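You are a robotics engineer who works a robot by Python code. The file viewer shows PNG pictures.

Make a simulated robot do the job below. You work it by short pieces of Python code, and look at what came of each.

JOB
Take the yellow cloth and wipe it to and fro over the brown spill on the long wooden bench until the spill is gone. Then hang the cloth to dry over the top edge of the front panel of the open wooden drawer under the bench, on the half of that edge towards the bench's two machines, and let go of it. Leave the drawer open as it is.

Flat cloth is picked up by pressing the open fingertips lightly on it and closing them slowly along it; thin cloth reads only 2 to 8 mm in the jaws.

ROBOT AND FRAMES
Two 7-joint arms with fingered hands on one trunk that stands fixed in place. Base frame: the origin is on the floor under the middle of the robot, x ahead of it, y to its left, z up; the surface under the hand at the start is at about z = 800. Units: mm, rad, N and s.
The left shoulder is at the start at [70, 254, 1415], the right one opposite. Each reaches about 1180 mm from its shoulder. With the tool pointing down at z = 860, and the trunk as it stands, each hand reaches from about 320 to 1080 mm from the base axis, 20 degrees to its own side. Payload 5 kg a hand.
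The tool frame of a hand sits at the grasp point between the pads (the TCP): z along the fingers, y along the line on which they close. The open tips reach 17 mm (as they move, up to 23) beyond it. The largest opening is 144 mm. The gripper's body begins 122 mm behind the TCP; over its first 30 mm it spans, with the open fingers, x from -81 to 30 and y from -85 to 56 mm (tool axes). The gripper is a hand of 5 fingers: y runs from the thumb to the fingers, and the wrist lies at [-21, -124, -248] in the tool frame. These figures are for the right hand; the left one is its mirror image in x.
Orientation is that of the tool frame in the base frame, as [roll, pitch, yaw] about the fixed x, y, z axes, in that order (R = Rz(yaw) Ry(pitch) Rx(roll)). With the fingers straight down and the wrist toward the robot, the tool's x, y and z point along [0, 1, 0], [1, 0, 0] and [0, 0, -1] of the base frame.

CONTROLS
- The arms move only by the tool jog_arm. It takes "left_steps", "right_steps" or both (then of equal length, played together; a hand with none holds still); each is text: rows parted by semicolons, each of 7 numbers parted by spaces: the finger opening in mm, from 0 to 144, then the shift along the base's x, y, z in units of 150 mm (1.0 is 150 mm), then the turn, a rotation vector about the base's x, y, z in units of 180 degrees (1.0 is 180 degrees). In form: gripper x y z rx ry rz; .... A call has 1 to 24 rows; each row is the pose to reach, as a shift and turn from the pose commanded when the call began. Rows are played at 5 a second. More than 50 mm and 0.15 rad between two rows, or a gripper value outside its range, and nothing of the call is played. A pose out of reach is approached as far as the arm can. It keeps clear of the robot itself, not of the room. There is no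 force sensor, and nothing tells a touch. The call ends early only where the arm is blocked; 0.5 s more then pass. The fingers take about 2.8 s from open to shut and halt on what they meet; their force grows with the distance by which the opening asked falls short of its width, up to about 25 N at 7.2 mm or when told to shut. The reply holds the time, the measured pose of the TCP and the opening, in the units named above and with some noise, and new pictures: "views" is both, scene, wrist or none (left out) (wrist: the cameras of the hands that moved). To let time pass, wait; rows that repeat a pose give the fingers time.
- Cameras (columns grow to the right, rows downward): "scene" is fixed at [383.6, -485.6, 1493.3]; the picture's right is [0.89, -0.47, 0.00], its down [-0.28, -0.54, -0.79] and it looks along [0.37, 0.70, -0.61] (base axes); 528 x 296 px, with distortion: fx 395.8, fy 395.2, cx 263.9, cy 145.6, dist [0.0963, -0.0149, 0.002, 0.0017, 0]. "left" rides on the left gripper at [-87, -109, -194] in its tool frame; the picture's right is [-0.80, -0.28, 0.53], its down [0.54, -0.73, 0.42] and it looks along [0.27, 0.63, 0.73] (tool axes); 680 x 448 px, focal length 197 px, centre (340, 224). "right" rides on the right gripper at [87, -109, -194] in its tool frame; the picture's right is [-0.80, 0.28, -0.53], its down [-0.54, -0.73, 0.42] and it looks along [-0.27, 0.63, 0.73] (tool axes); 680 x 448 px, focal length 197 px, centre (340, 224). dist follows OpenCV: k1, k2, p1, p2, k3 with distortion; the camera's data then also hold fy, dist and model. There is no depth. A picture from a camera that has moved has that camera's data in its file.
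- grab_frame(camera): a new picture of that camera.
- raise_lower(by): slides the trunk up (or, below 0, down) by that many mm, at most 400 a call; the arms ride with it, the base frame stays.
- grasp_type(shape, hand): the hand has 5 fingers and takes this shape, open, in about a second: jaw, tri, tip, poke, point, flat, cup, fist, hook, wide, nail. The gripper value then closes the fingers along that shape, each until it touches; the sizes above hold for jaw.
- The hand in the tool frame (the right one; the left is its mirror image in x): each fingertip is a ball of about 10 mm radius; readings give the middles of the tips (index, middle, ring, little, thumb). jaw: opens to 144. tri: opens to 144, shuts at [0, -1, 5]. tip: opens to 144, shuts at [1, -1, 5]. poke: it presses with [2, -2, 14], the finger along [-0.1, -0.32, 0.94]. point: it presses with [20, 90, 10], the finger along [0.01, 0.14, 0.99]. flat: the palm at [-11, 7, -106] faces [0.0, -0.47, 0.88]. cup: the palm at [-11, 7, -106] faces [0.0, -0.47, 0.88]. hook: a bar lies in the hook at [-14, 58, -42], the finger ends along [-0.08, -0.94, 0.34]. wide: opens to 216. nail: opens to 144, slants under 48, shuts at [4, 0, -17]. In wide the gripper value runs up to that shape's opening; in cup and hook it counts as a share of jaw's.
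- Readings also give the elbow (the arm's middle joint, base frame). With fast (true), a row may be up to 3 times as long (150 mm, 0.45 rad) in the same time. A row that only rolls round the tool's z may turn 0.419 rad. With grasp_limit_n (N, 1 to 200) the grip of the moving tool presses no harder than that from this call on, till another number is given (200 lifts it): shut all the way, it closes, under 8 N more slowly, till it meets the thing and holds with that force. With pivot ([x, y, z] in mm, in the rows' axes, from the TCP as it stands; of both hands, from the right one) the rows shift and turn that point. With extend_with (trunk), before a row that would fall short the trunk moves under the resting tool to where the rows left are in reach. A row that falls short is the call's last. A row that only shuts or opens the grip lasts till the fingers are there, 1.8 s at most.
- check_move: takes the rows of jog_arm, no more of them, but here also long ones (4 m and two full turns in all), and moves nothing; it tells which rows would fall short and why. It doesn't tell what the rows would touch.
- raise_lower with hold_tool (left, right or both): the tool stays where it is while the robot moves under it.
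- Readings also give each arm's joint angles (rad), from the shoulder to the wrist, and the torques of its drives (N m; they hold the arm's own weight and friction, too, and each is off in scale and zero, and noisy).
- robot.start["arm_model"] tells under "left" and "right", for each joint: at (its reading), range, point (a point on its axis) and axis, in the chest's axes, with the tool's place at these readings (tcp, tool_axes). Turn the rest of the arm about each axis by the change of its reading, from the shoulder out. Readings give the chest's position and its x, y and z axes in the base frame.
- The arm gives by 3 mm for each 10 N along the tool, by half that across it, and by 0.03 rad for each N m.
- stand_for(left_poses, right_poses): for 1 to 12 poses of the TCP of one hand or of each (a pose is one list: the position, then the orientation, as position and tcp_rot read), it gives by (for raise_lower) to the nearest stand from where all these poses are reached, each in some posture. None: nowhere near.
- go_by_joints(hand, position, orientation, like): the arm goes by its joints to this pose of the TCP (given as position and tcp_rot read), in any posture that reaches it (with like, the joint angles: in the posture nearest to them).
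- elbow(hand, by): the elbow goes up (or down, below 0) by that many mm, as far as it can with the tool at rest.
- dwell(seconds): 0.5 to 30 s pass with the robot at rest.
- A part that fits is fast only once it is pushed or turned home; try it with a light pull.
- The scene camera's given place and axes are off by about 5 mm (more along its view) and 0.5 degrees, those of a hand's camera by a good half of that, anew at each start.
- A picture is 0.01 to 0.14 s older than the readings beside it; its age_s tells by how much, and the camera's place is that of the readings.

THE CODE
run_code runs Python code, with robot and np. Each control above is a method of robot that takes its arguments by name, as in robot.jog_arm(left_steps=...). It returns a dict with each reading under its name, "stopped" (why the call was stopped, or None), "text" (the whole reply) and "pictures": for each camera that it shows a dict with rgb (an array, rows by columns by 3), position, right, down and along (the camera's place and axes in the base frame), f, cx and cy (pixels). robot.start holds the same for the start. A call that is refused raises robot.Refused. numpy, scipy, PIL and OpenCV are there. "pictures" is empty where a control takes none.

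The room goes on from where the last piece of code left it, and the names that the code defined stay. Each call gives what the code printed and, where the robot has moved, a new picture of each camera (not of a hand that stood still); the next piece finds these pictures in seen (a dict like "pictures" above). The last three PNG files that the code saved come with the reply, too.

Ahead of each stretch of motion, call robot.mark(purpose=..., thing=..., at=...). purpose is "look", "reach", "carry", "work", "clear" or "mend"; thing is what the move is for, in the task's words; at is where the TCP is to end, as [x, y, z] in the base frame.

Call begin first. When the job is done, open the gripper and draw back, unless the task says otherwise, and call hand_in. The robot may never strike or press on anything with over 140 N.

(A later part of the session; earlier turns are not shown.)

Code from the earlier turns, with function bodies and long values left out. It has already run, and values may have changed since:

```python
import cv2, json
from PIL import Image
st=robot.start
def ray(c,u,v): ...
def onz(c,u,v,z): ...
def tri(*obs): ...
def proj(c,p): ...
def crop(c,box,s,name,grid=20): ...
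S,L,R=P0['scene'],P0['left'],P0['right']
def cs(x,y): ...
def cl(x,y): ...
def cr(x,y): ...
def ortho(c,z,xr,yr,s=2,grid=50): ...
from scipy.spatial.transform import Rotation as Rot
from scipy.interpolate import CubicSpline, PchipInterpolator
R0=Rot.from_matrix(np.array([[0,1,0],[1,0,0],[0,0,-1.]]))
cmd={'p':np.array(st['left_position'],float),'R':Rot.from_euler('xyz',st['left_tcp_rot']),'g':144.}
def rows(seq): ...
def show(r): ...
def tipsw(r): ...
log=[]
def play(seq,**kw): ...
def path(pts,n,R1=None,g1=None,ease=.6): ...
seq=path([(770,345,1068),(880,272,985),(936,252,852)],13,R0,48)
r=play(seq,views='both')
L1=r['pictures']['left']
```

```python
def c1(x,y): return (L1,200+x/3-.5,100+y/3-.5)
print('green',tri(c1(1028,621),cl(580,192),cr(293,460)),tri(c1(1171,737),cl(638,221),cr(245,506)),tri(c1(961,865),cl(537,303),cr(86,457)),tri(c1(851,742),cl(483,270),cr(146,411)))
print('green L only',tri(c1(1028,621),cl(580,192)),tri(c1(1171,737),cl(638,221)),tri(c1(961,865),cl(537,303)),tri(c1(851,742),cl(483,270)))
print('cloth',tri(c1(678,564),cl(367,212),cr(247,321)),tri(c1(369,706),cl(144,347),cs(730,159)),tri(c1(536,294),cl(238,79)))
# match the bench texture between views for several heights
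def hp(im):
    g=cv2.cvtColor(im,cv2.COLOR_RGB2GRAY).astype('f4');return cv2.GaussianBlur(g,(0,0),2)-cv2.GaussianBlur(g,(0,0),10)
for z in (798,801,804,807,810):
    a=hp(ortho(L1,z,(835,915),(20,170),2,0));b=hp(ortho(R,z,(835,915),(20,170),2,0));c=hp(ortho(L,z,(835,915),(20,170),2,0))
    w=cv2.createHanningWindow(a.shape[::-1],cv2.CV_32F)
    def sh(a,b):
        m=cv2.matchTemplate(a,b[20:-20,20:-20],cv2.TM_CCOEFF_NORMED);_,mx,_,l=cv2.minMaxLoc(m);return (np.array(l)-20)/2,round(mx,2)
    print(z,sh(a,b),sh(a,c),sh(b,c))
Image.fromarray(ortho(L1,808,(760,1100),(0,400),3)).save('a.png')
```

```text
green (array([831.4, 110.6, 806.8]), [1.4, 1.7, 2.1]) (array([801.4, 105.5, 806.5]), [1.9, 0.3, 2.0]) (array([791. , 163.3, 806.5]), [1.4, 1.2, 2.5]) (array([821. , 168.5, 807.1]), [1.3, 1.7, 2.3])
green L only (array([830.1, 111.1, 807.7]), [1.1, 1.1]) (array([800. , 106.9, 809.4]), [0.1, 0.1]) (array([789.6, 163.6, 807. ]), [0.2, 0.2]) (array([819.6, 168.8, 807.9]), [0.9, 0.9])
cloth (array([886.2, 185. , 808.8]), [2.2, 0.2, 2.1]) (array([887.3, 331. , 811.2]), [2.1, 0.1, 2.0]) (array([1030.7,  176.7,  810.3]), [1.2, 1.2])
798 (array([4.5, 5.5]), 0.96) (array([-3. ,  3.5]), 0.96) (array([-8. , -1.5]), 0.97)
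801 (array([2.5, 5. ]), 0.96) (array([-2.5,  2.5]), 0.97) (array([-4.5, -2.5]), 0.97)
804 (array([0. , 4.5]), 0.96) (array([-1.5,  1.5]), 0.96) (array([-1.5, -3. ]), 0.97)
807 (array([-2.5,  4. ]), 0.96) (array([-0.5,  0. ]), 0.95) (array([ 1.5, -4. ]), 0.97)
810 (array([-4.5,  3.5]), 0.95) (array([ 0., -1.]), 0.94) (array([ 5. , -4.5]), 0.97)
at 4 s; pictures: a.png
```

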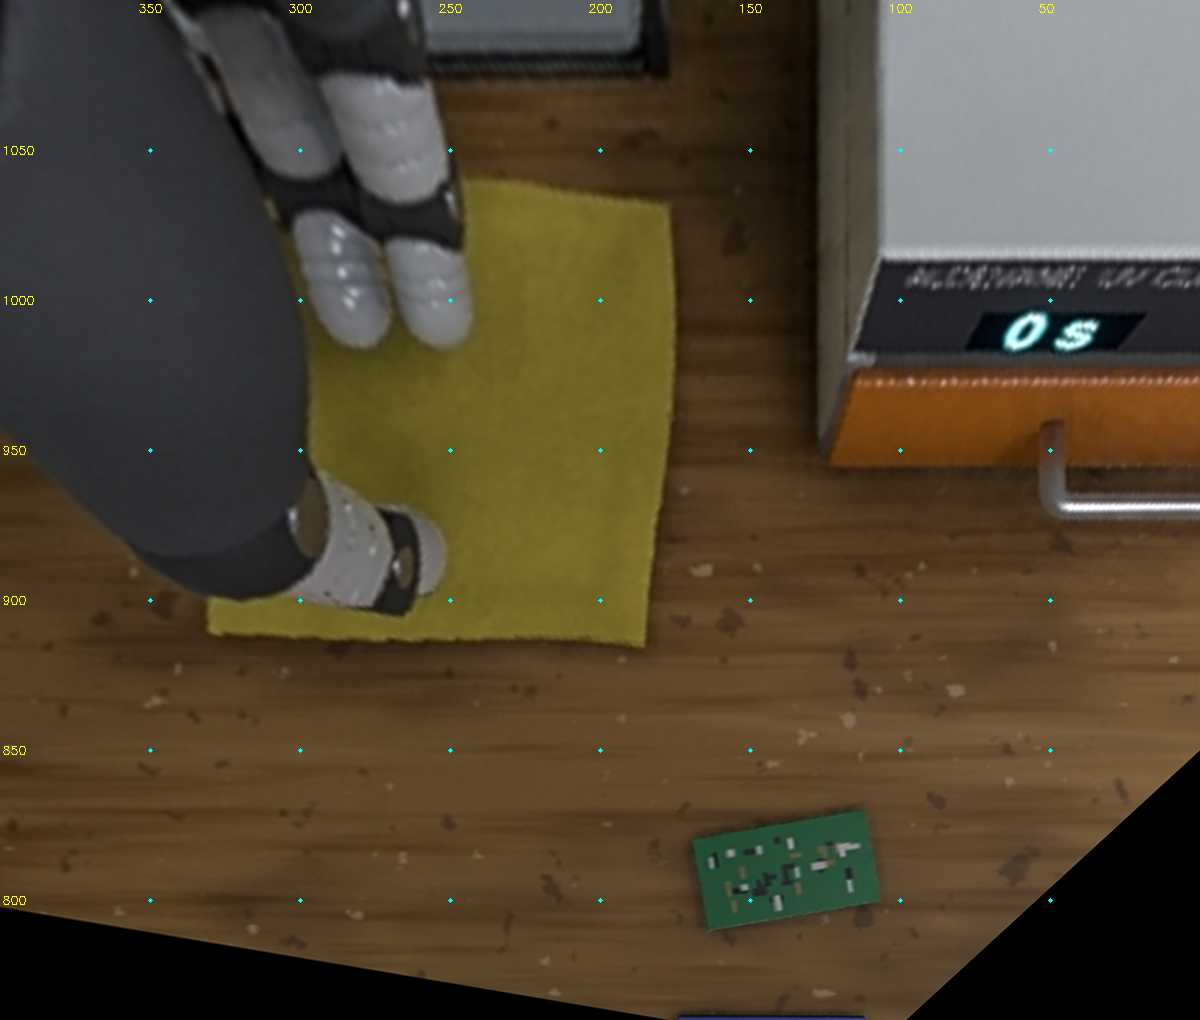

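```python
seq=[((935,252,z),R0,48) for z in (840,830,824,821,819.5)]
r=play(seq,views='wrist')
print(tipsw(r).round(1))
def jac(r):
    m=st['arm_model']['left'];q=np.array(r['left_joint angles'])-np.array(m['at'])
    pts=np.array(m['point'],float);ax=np.array(m['axis'],float);t=np.array(m['tcp'],float)
    for i in range(7):
        Q=Rot.from_rotvec(ax[i]/np.linalg.norm(ax[i])*q[i])
        if i<6:
            pts[i+1:]=Q.apply(pts[i+1:]-pts[i])+pts[i];ax[i+1:]=Q.apply(ax[i+1:])
        t=Q.apply(t-pts[i])+pts[i]
    return np.cross(ax,t-pts)/1000
def dF(r,r0):
    J=jac(r);d=np.array(r['left_joint torques'])-np.array(r0['left_joint torques'])
    return np.linalg.lstsq(J,-d,rcond=None)[0].round(1),d.round(2),J[:,2].round(2)
print(dF(r,log[0]))
```

```text
t 5.1 stopped None
  position [935.3, 251.8, 819.7]
  tcp_rot [3.14, -0.004, 1.568]
  grip_width 48.6
  fingertips [[-8.3, 34.4, 5.6], [14.2, 34.3, 4.6], [39.1, 35.8, 0.0], [61.1, 37.7, -17.2], [-0.4, -35.0, 3.8]]
  joint torques [59.82, 3.97, 13.32, 14.57, -0.25, 1.06, -0.06]
  elbow [380.4, 362.6, 1081.9]
  cmd [935.  252.  819.5] chest [9.3, -0.5, 1413.8]
[[969.7 243.4 814.1]
 [969.6 265.9 815.2]
 [971.2 290.8 819.9]
 [973.1 312.7 837.2]
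 [900.3 251.5 815.8]]
(array([ 2.6,  0.7, -1.9]), array([-0.1 , -0.49, -0.52,  1.05,  0.03,  0.01, -0.09]), array([ 0.86, -0.  ,  0.23,  0.5 , -0.01,  0.13,  0.01]))
at 5 s; pictures: scene, left
```

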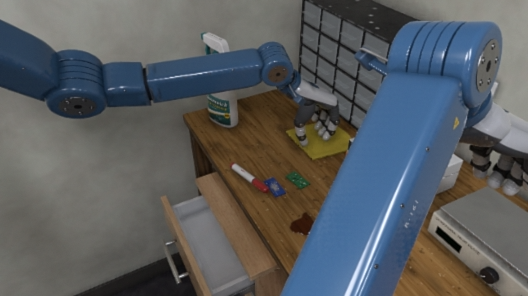

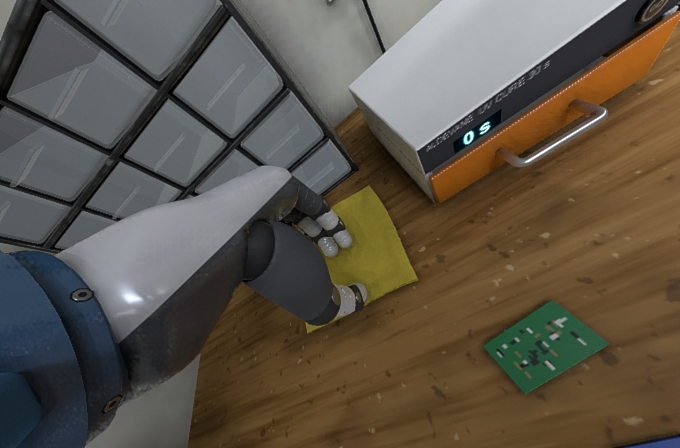

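```python
r=play([((935,252,817.5),R0,48),((935,252,816),R0,48)],views='wrist')
print(tipsw(r).round(1));print(dF(r,log[1]))
crop(r['pictures']['left'],(280,170,440,350),6,'a.png')
```

```text
t 5.7 stopped None
  position [934.5, 251.9, 818.8]
  tcp_rot [3.138, -0.004, 1.568]
  grip_width 48.9
  fingertips [[-8.3, 34.4, 5.6], [14.9, 33.2, 5.9], [39.1, 35.8, 0.0], [61.1, 37.7, -17.2], [-0.4, -35.0, 3.8]]
  joint torques [57.61, 2.77, 12.45, 12.59, -0.17, 0.98, -0.06]
  elbow [380.4, 362.6, 1081.9]
  cmd [935. 252. 816.] chest [8.9, -0.6, 1413.9]
[[968.9 243.5 813.3]
 [967.8 266.7 813.1]
 [970.4 290.9 819.1]
 [972.3 312.8 836.4]
 [899.5 251.6 814.9]]
(array([-3.6,  1.1,  5.3]), array([-2.21, -1.2 , -0.87, -1.98,  0.08, -0.08,  0.  ]), array([ 0.86, -0.  ,  0.23,  0.5 , -0.01,  0.13,  0.01]))
at 6 s; pictures: scene, a.png
```

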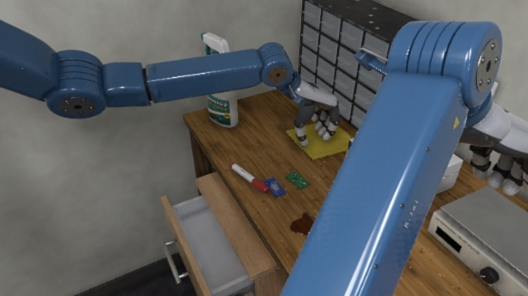

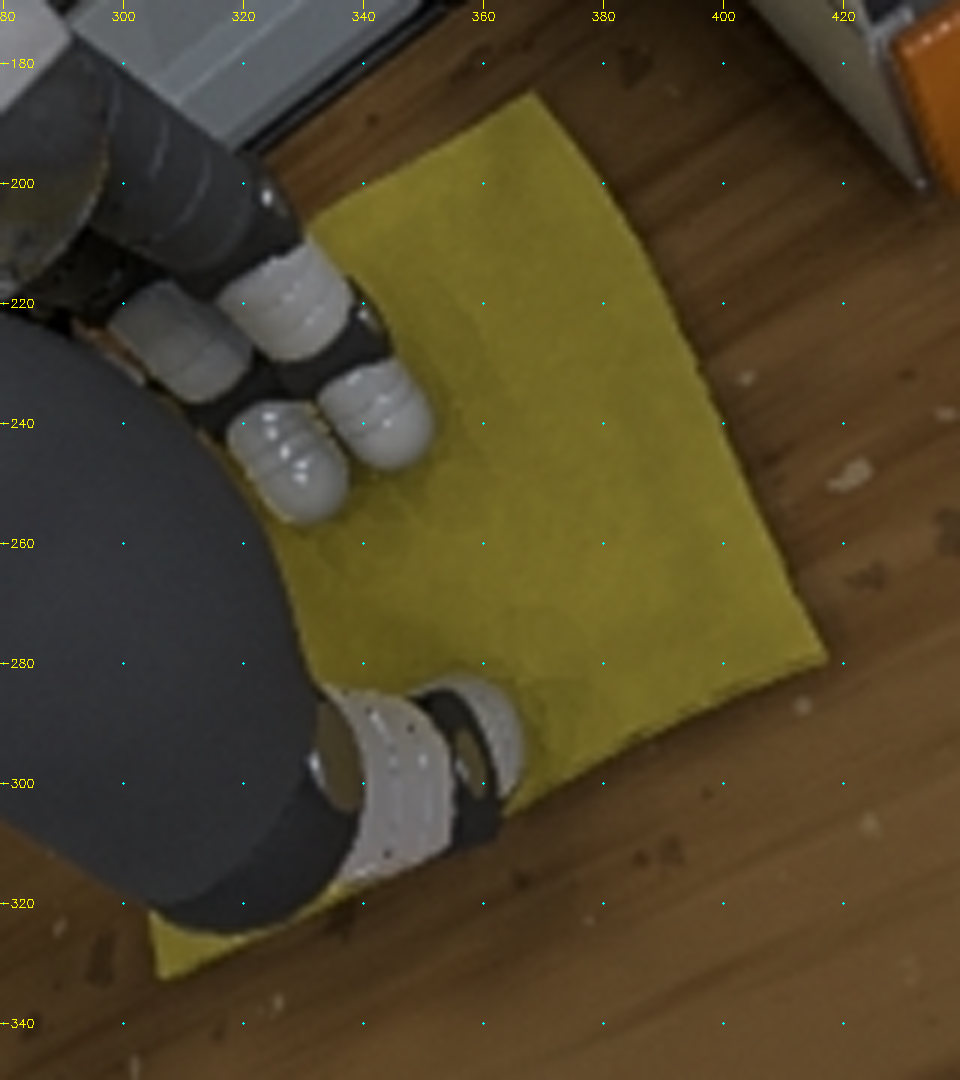

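```python
Rg=Rot.from_rotvec([0,-0.025,0])*R0
seq=[((935,252,815),Rg,g) for g in (48,43,38,33,28,23,18,13,8,4,0)]
r=play(seq,views='wrist')
print(tipsw(r).round(1));print(dF(r,log[1]))
crop(r['pictures']['left'],(280,170,440,350),6,'a.png')
crop(robot.grab_frame(camera='scene')['pictures']['scene'],(260,80,380,180),7,'b.png')
```

```text
t 8.6 stopped None
  position [935.1, 250.7, 817.9]
  tcp_rot [3.118, -0.003, 1.568]
  grip_width 11.1
  fingertips [[-8.8, 16.1, 6.3], [16.3, 11.7, 4.4], [39.1, 11.1, 0.1], [59.5, 14.0, -16.8], [-2.0, -4.7, 0.4]]
  joint torques [56.17, 3.82, 12.05, 12.93, -0.08, 0.76, 0.01]
  elbow [377.4, 366.1, 1078.7]
  cmd [935. 252. 815.] chest [8.8, -0.7, 1413.8]
[[951.3 241.9 812. ]
 [946.9 267.  813.8]
 [946.3 289.8 818.2]
 [948.9 310.1 835.2]
 [930.4 248.7 817.4]]
(array([0.5, 0.3, 3.7]), array([-3.65, -0.15, -1.27, -1.64,  0.17, -0.3 ,  0.07]), array([ 0.86, -0.  ,  0.23,  0.5 , -0.01,  0.13,  0.01]))
at 9 s; pictures: scene, left, a.png, b.png
```

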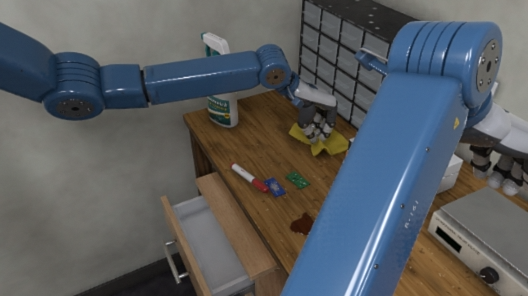

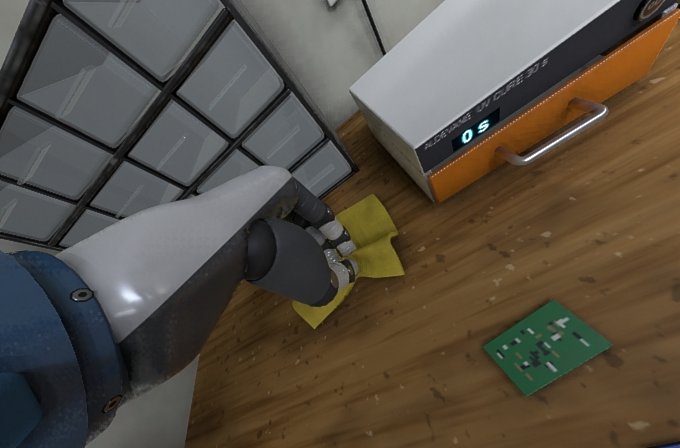

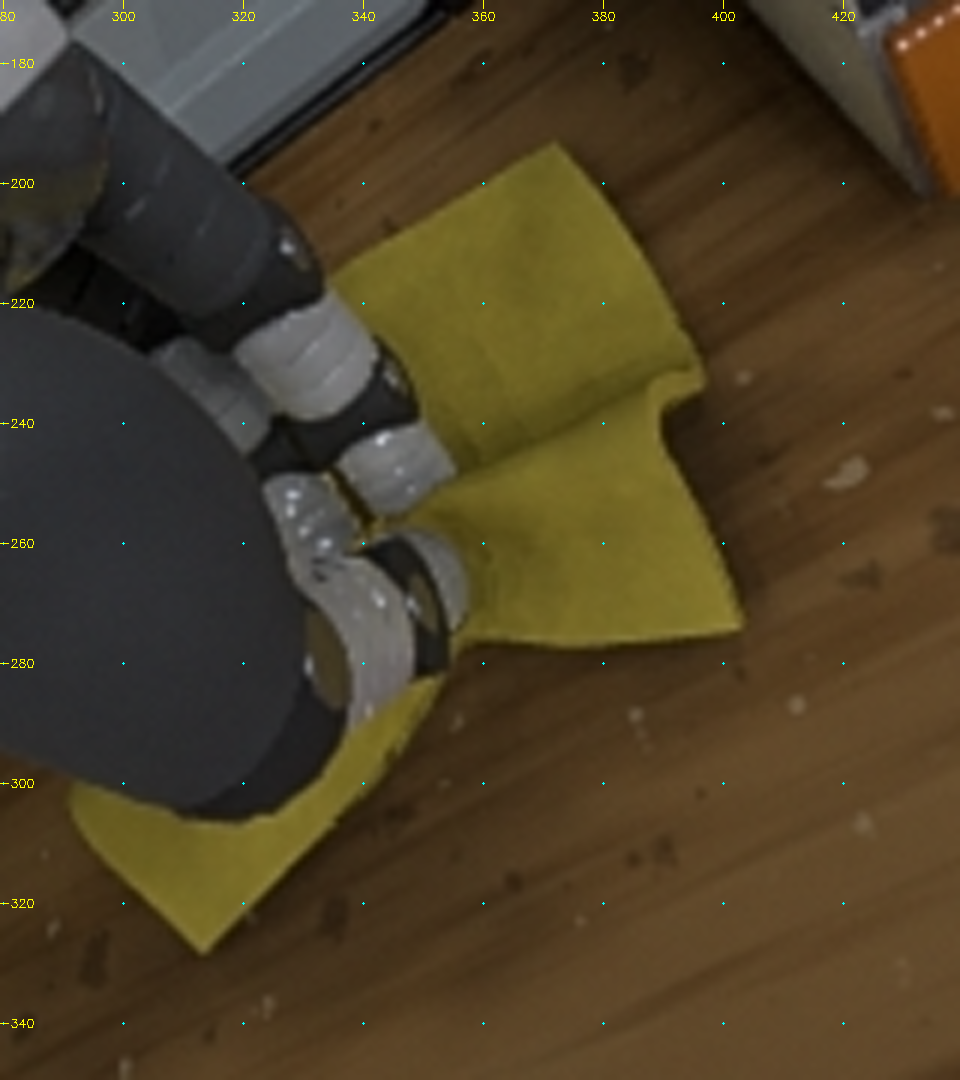

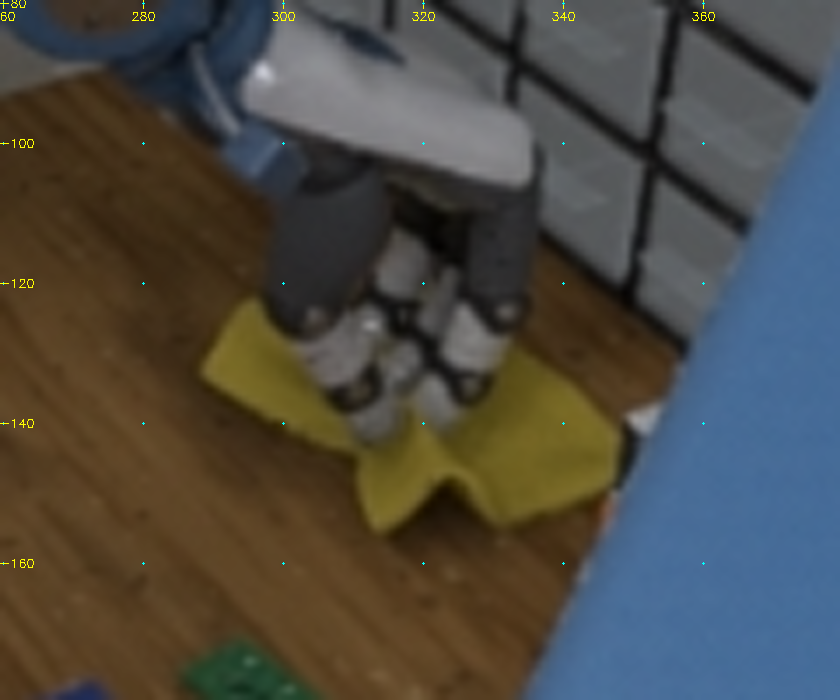

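```python
robot.mark(purpose='carry',thing='yellow cloth',at=[775,0,900])
seq=path([(933,252,850),(915,243,905),(880,205,945)],8,R0,0)
r=play(seq,views='both')
print(tipsw(r).round(1))
crop(r['pictures']['left'],(260,170,460,370),5,'a.png')
crop(r['pictures']['scene'],(240,60,380,200),6,'b.png')
Rr=robot.grab_frame(camera='right')['pictures']['right']
crop(Rr,(0,0,240,240),4,'c.png')
```

```text
max step 27.2
t 10.7 stopped None
  position [879.6, 204.6, 947.1]
  tcp_rot [3.134, -0.001, 1.575]
  grip_width 6.3
  fingertips [[-8.8, 16.1, 6.3], [16.0, 10.7, 4.9], [38.6, 8.0, -0.8], [60.2, 10.9, -17.3], [-3.0, -4.6, 1.1]]
  joint torques [57.43, 2.95, 16.69, 13.11, -0.38, 0.99, -0.04]
  elbow [364.5, 380.7, 1071.9]
  cmd [880. 205. 945.] chest [8.8, -0.8, 1413.6]
[[895.8 195.9 940.9]
 [890.3 220.6 942.3]
 [887.4 243.2 948. ]
 [890.1 264.8 964.5]
 [875.  201.6 946. ]]
at 12 s; pictures: scene, left, a.png, b.png, c.png
```

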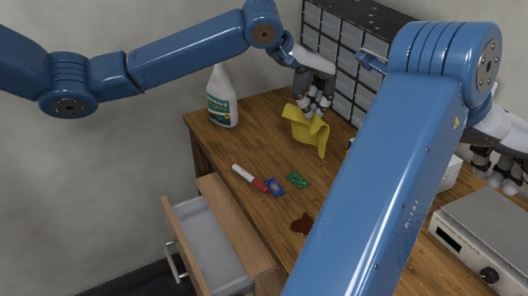

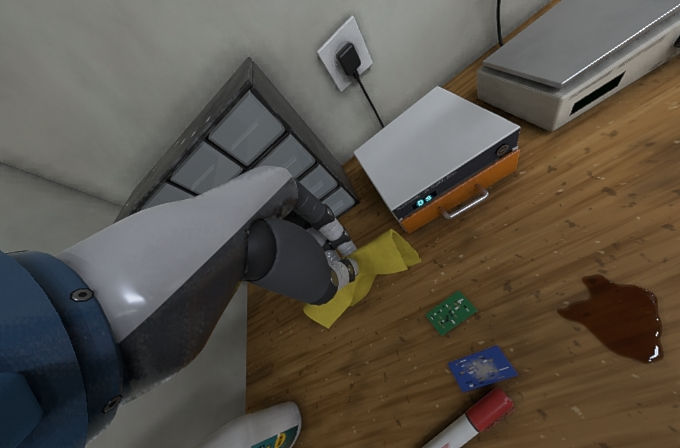

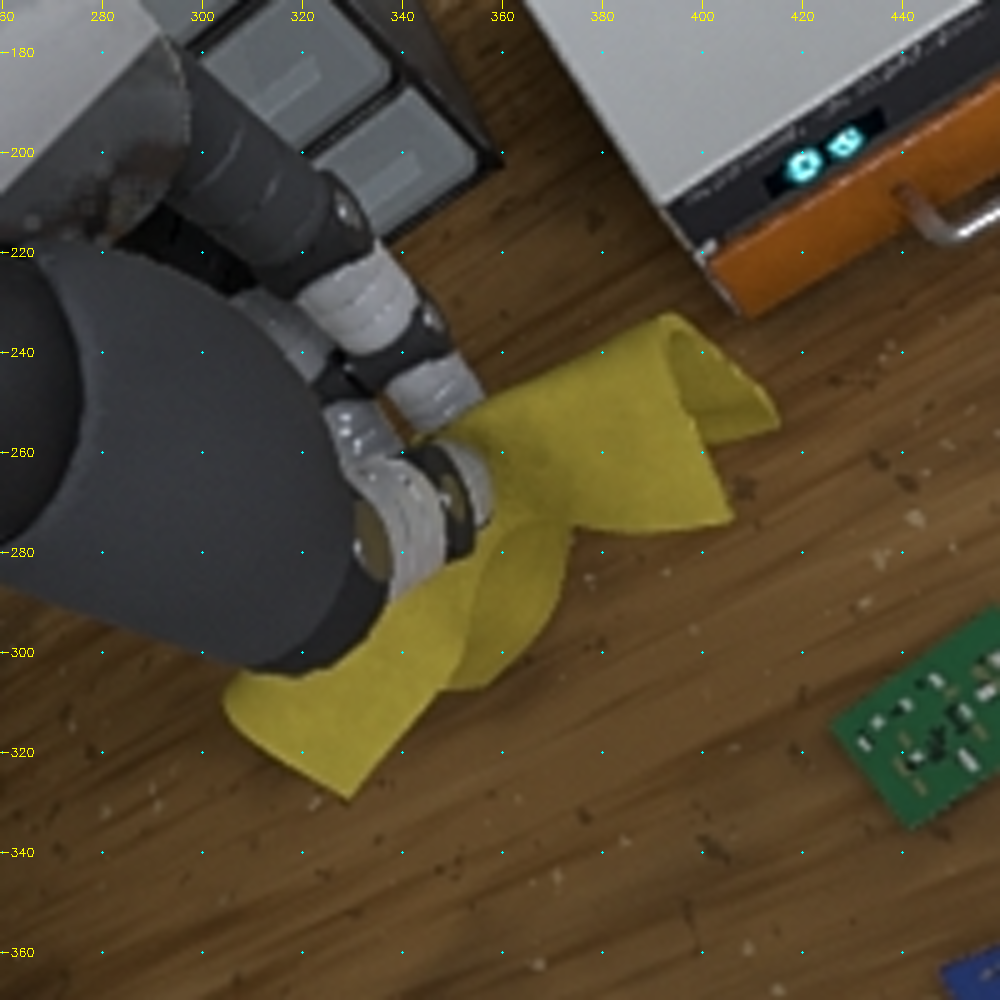

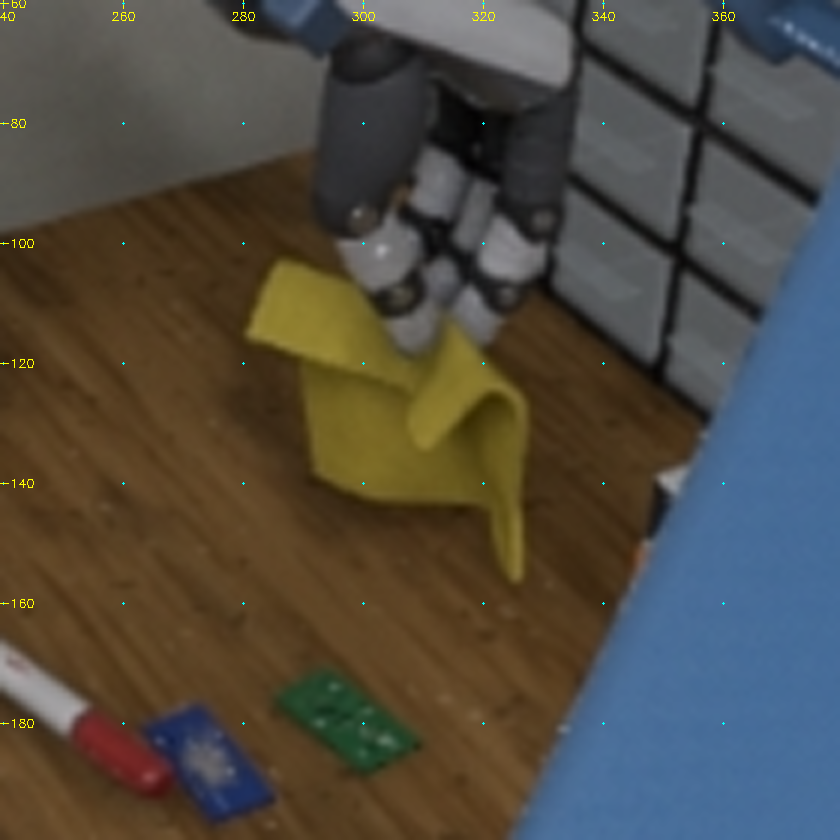

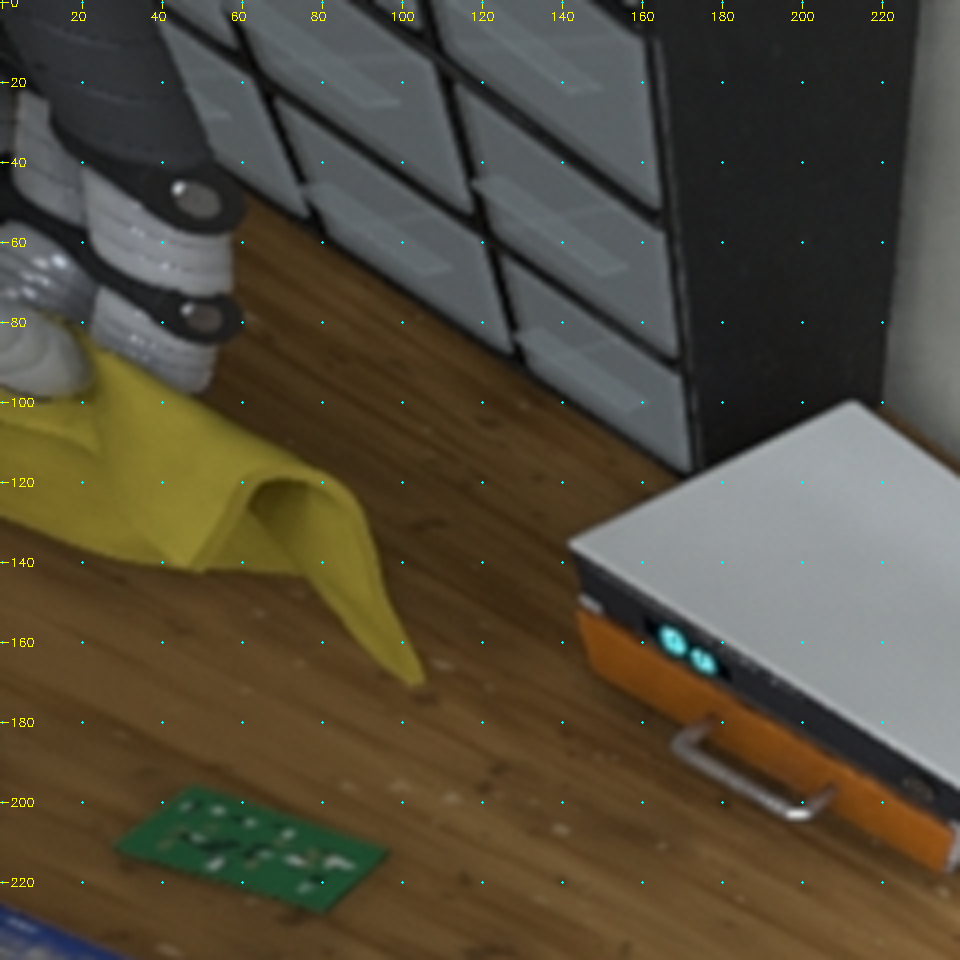

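```python
L2=r['pictures']['left'];S2=r['pictures']['scene'];tcp=np.array(r['left_position'])
for n,o in dict(nr=((S2,310,134.3),(L2,406,273.8),(Rr,47.5,142)),fr=((S2,325.5,156.5),(L2,415.3,255),(Rr,105,171)),nl=((S2,280.7,115.5),(L2,329.3,329)),ridge=((S2,322,124.5),(L2,394,232.5),(Rr,72,118)),fl=((S2,291.5,138),(L2,350,307.5))).items():
    p,e=tri(*o);print(n,p,(p-tcp).round(0),e)
def spillmask(im):
    im=im.astype(float);return (im[...,0]>1.9*im[...,1])&(im[...,0]<110)&(im[...,0]>25)
o=ortho(L2,803,(660,860),(-100,130),3,0);m=spillmask(o)
n,lab,stt,cen=cv2.connectedComponentsWithStats(m.astype('u1'));k=1+np.argmax(stt[1:,4]);ii,jj=np.nonzero(lab==k)
print('spill x',860-ii.max()/3,860-ii.min()/3,'y',130-jj.max()/3,130-jj.min()/3)
Image.fromarray(ortho(L2,803,(640,900),(-120,200),3)).save('a.png')
```

```text
nr [846.9 147.9 928.5] [-33. -57. -19.] [4.7, 3.2, 6.5]
fr [884.4 132.2 857.9] [  5. -72. -89.] [1.7, 1.6, 3.1]
nl [826.9 258.2 927.8] [-53.  54. -19.] [2.7, 2.7]
ridge [874.7 135.6 959.5] [ -5. -69.  12.] [7.7, 1.7, 6.4]
fl [869.8 269.8 833.5] [ -10.   65. -114.] [1.5, 1.5]
spill x 714.0 788.3333333333334 y -36.0 35.0
at 12 s; pictures: a.png
```

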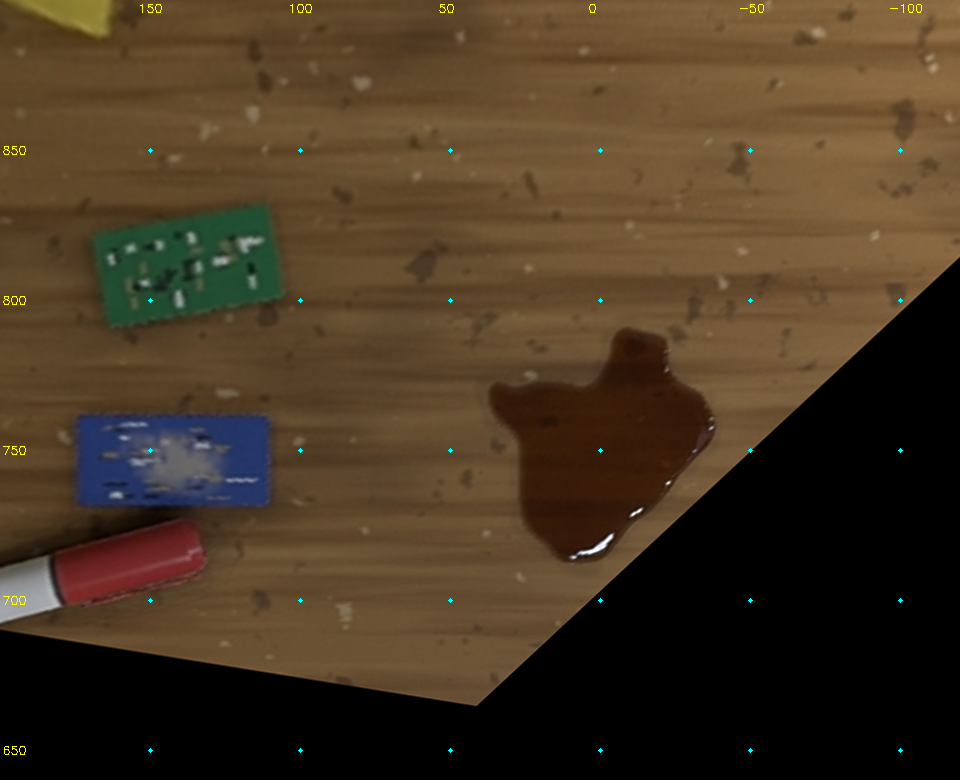

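```python
robot.mark(purpose='carry',thing='yellow cloth',at=[722,-12,816])
seq=path([(852,110,950),(835,15,935),(815,-10,900),(775,-12,858),(740,-12,830),(722,-12,816)],17,R0,0,ease=.8)
r=play(seq,views='both')
print(tipsw(r).round(1))
def look(r):
    Rr=robot.grab_frame(camera='right')['pictures']['right']
    Lc=r['pictures']['left']
    Image.fromarray(np.hstack([ortho(Lc,803,(620,900),(-150,170),2),ortho(Rr,803,(620,900),(-150,170),2)])).save('a.png')
    crop(Rr,(0,160,260,400),4,'b.png')
look(r)
```

```text
max step 32.9
t 15.6 stopped None
  position [722.0, -13.5, 819.0]
  tcp_rot [3.137, -0.003, 1.566]
  grip_width 6.3
  fingertips [[-8.8, 16.1, 6.3], [16.0, 10.7, 4.9], [38.6, 8.0, -0.8], [60.2, 10.9, -17.3], [-3.0, -4.6, 1.1]]
  joint torques [39.59, -2.59, 12.57, 12.82, -0.43, 0.28, -0.1]
  elbow [292.4, 321.6, 1006.2]
  cmd [722. -12. 816.] chest [8.6, -1.3, 1415.7]
[[738.1 -22.4 812.7]
 [732.8   2.5 814.2]
 [730.2  25.1 820. ]
 [733.1  46.6 836.5]
 [717.4 -16.5 817.9]]
at 16 s; pictures: scene, left, a.png, b.png
```

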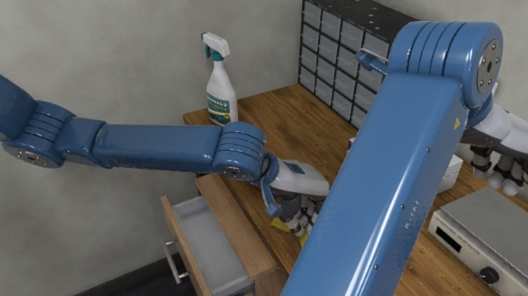

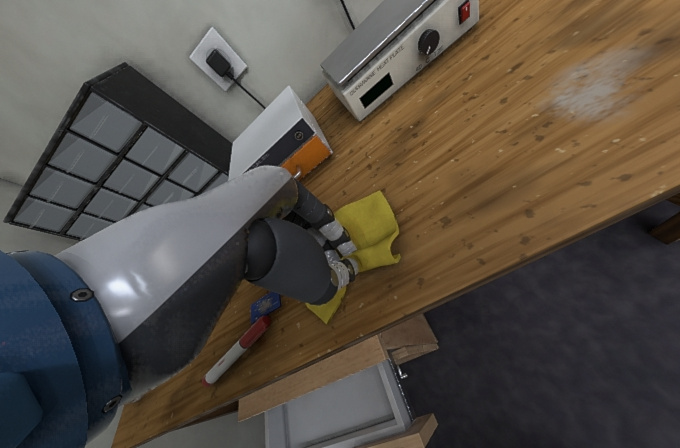

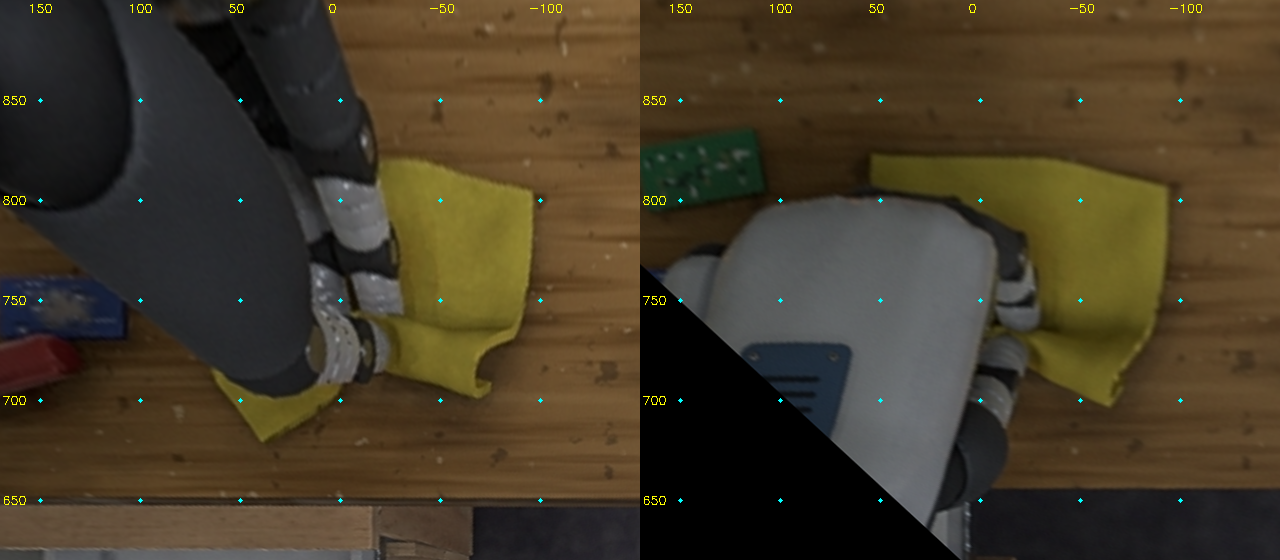

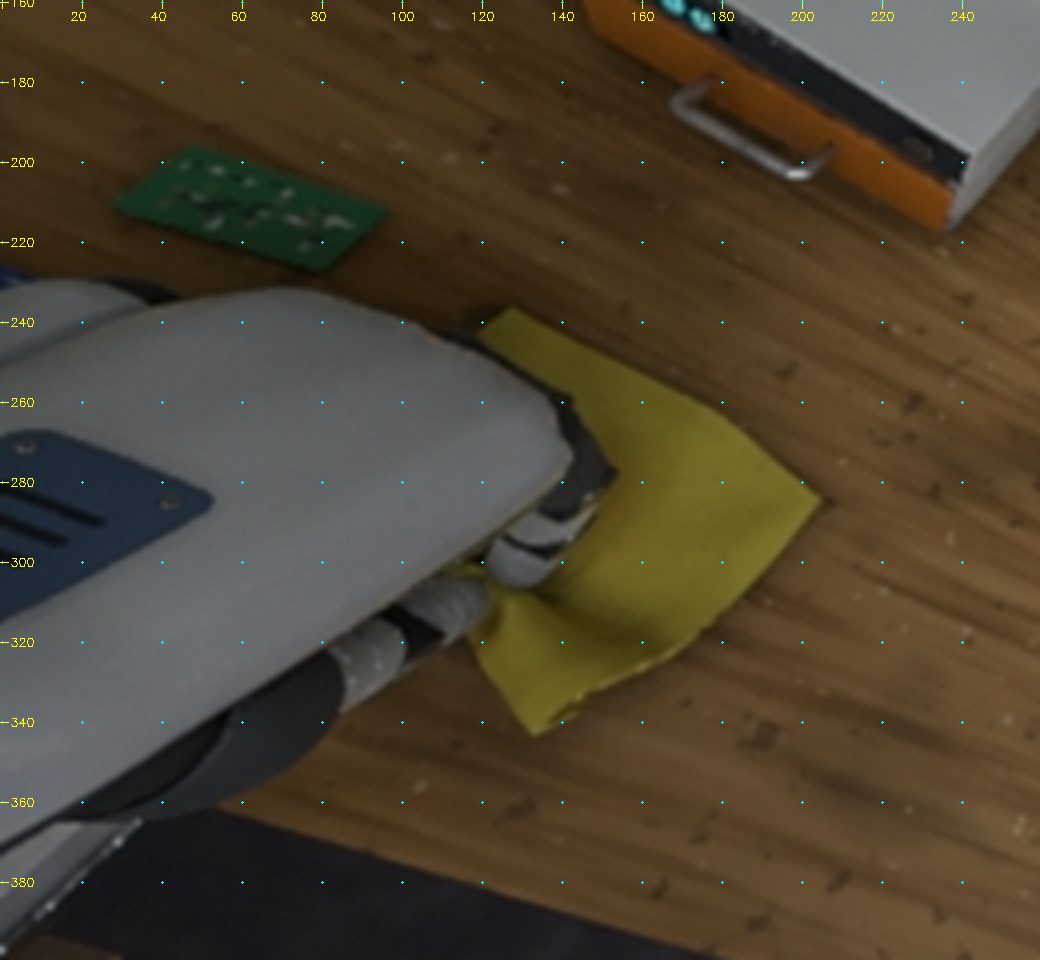

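```python
robot.mark(purpose='work',thing='brown spill',at=[785,-14,816])
seq=[]
for i in range(24):
    ph=(i-1)*np.pi/3
    y=-14+37*np.cos(ph);x=712+max(0,i-2)*3.5 if i>0 else 716
    seq.append(((x,y,815.5),R0,0))
print(seq[-1][0])
r=play(seq,views='both')
print(tipsw(r).round(1));look(r)
```

```text
(785.5, np.float64(-32.500000000000064), 815.5)
t 20.9 stopped None
  position [784.7, -36.3, 819.7]
  tcp_rot [3.14, -0.003, 1.57]
  grip_width 6.5
  fingertips [[-8.8, 16.1, 6.3], [16.0, 10.7, 4.9], [38.6, 8.0, -0.8], [60.2, 10.9, -17.3], [-3.0, -4.6, 1.1]]
  joint torques [45.17, -2.47, 14.3, 11.86, -1.05, 0.15, -0.14]
  elbow [336.8, 281.4, 1033.3]
  cmd [785.5 -32.5 815.5] chest [7.7, -0.9, 1413.5]
[[800.8 -45.1 813.4]
 [795.4 -20.3 814.9]
 [792.7   2.3 820.6]
 [795.6  23.8 837.2]
 [780.1 -39.3 818.6]]
at 21 s; pictures: scene, left, a.png, b.png
```

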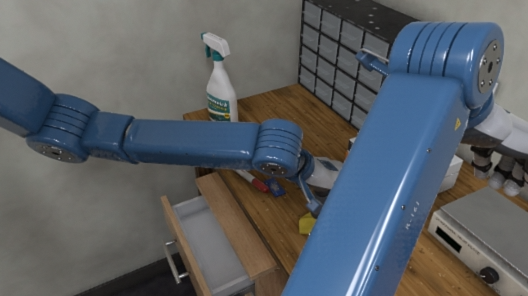

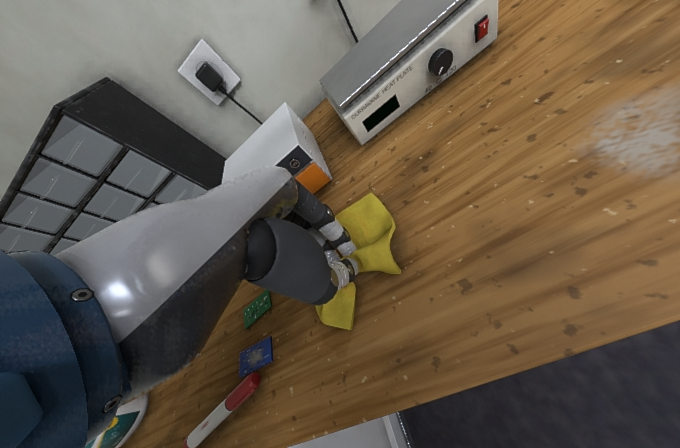

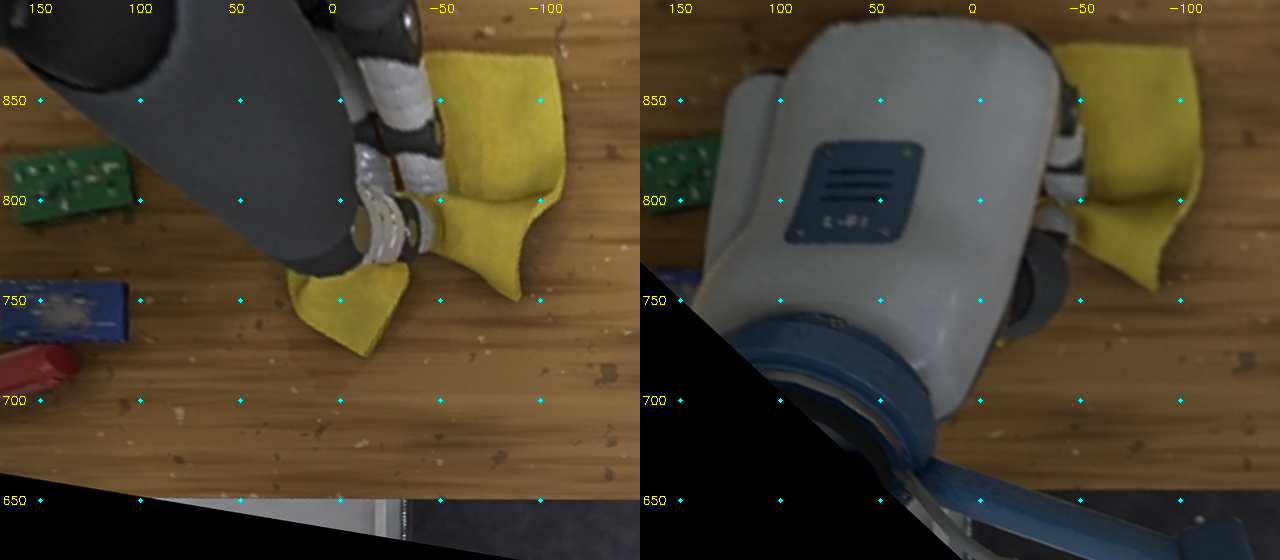

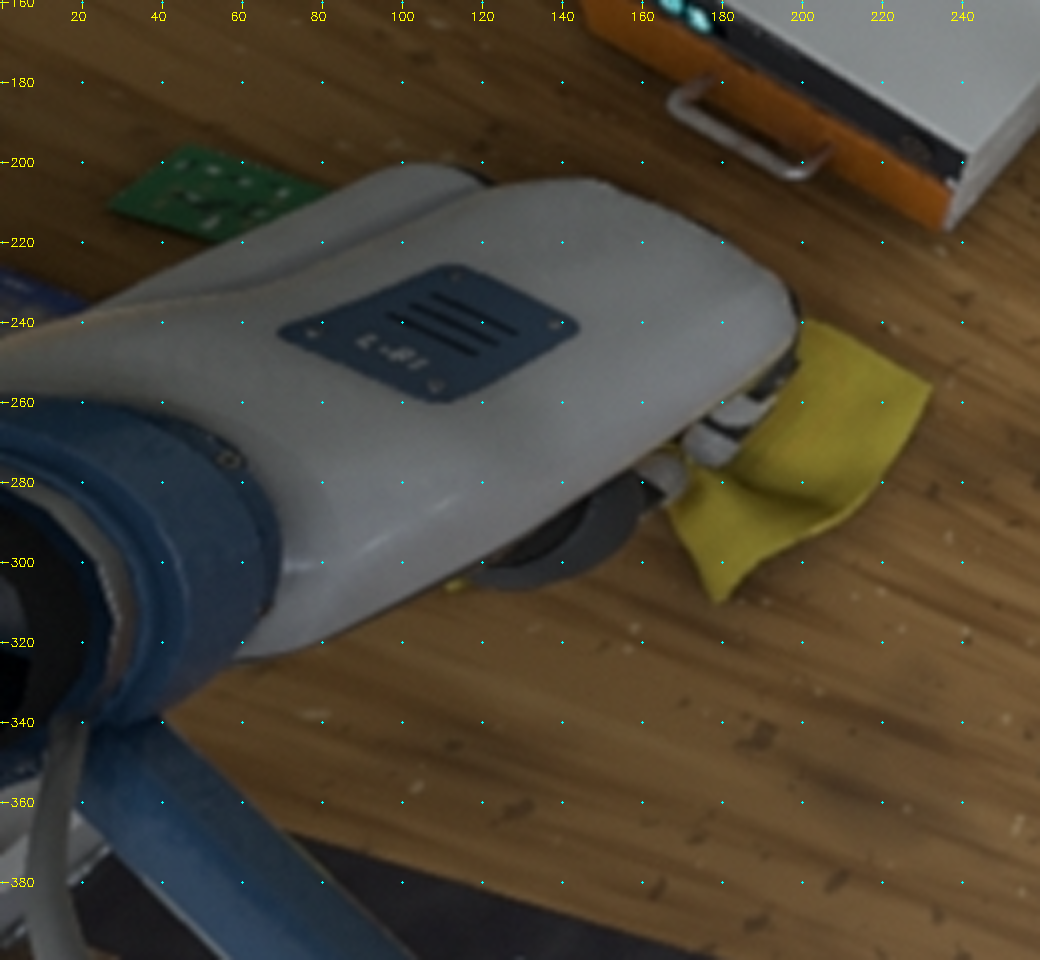

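```python
L3=r['pictures']['left']
fr=[robot.grab_frame(camera='left')['pictures']['left'] for _ in range(4)]
La=dict(fr[0]);La['rgb']=np.mean([f['rgb'] for f in fr],0).astype('u1')
a=ortho(La,803,(660,820),(-100,100),3,0);b=ortho(L2,803,(660,820),(-100,100),3,0)
def chrom(im):
    f=cv2.GaussianBlur(im.astype('f4'),(0,0),3);q=f[...,0]/(f[...,1]+1);q=q-np.median(q[-60:])
    return cv2.cvtColor(np.clip(128+q*600,0,255).astype('u1'),cv2.COLOR_GRAY2RGB)
Image.fromarray(np.vstack([np.hstack([np.clip(a*1.5,0,255).astype('u1'),np.clip(b*1.5,0,255).astype('u1')]),np.hstack([chrom(a),chrom(b)])])).save('a.png')
```

```text
at 21 s; pictures: a.png
```

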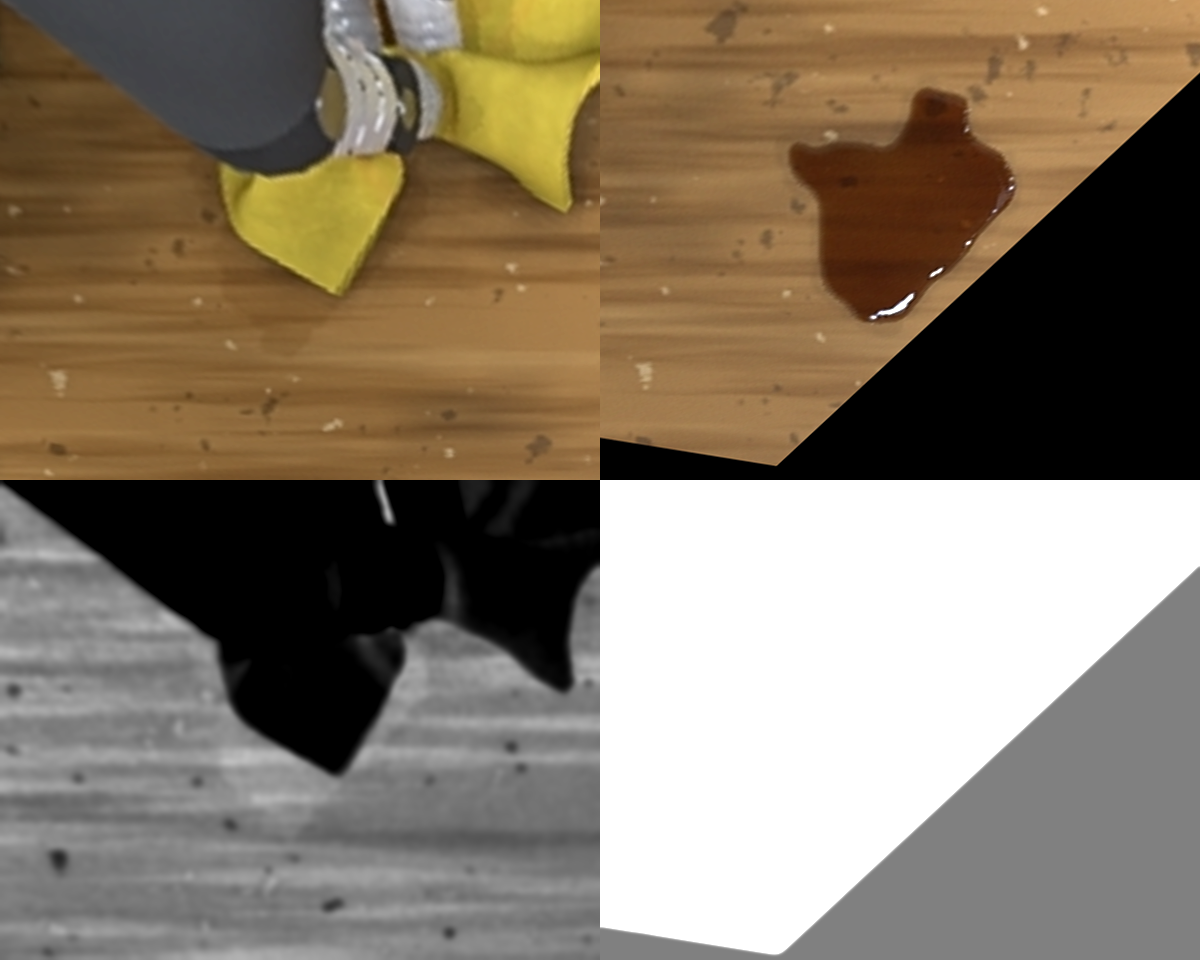

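```python
robot.mark(purpose='work',thing='brown spill',at=[694,-14,816])
seq=[]
for i in range(24):
    ph=(i+3)*np.pi/3
    y=-12+38*np.cos(ph);x=785-min(i,22)*4.1
    seq.append(((x,y,815.5),R0,0))
print([np.round(s[0]) for s in seq[::3]],seq[-1][0])
r=play(seq,views='both')
print(tipsw(r).round(1));look(r)
```

```text
[array([785., -50., 816.]), array([773.,  26., 816.]), array([760., -50., 816.]), array([748.,  26., 816.]), array([736., -50., 816.]), array([724.,  26., 816.]), array([711., -50., 816.]), array([699.,  26., 816.])] (694.8, np.float64(-31.000000000000004), 815.5)
t 26.2 stopped None
  position [694.6, -33.2, 819.6]
  tcp_rot [3.135, -0.008, 1.575]
  grip_width 6.5
  fingertips [[-8.8, 16.1, 6.3], [16.0, 10.7, 4.9], [38.6, 8.0, -0.8], [60.2, 10.9, -17.3], [-3.0, -4.6, 1.1]]
  joint torques [36.04, -3.77, 11.6, 11.98, -0.34, 0.54, 0.03]
  elbow [282.6, 309.8, 1001.3]
  cmd [694.8 -31.  815.5] chest [8.0, -2.9, 1414.8]
[[710.8 -41.9 813.3]
 [705.3 -17.1 814.9]
 [702.4   5.4 820.8]
 [705.1  26.9 837.5]
 [690.  -36.2 818.4]]
at 26 s; pictures: scene, left, a.png, b.png
```

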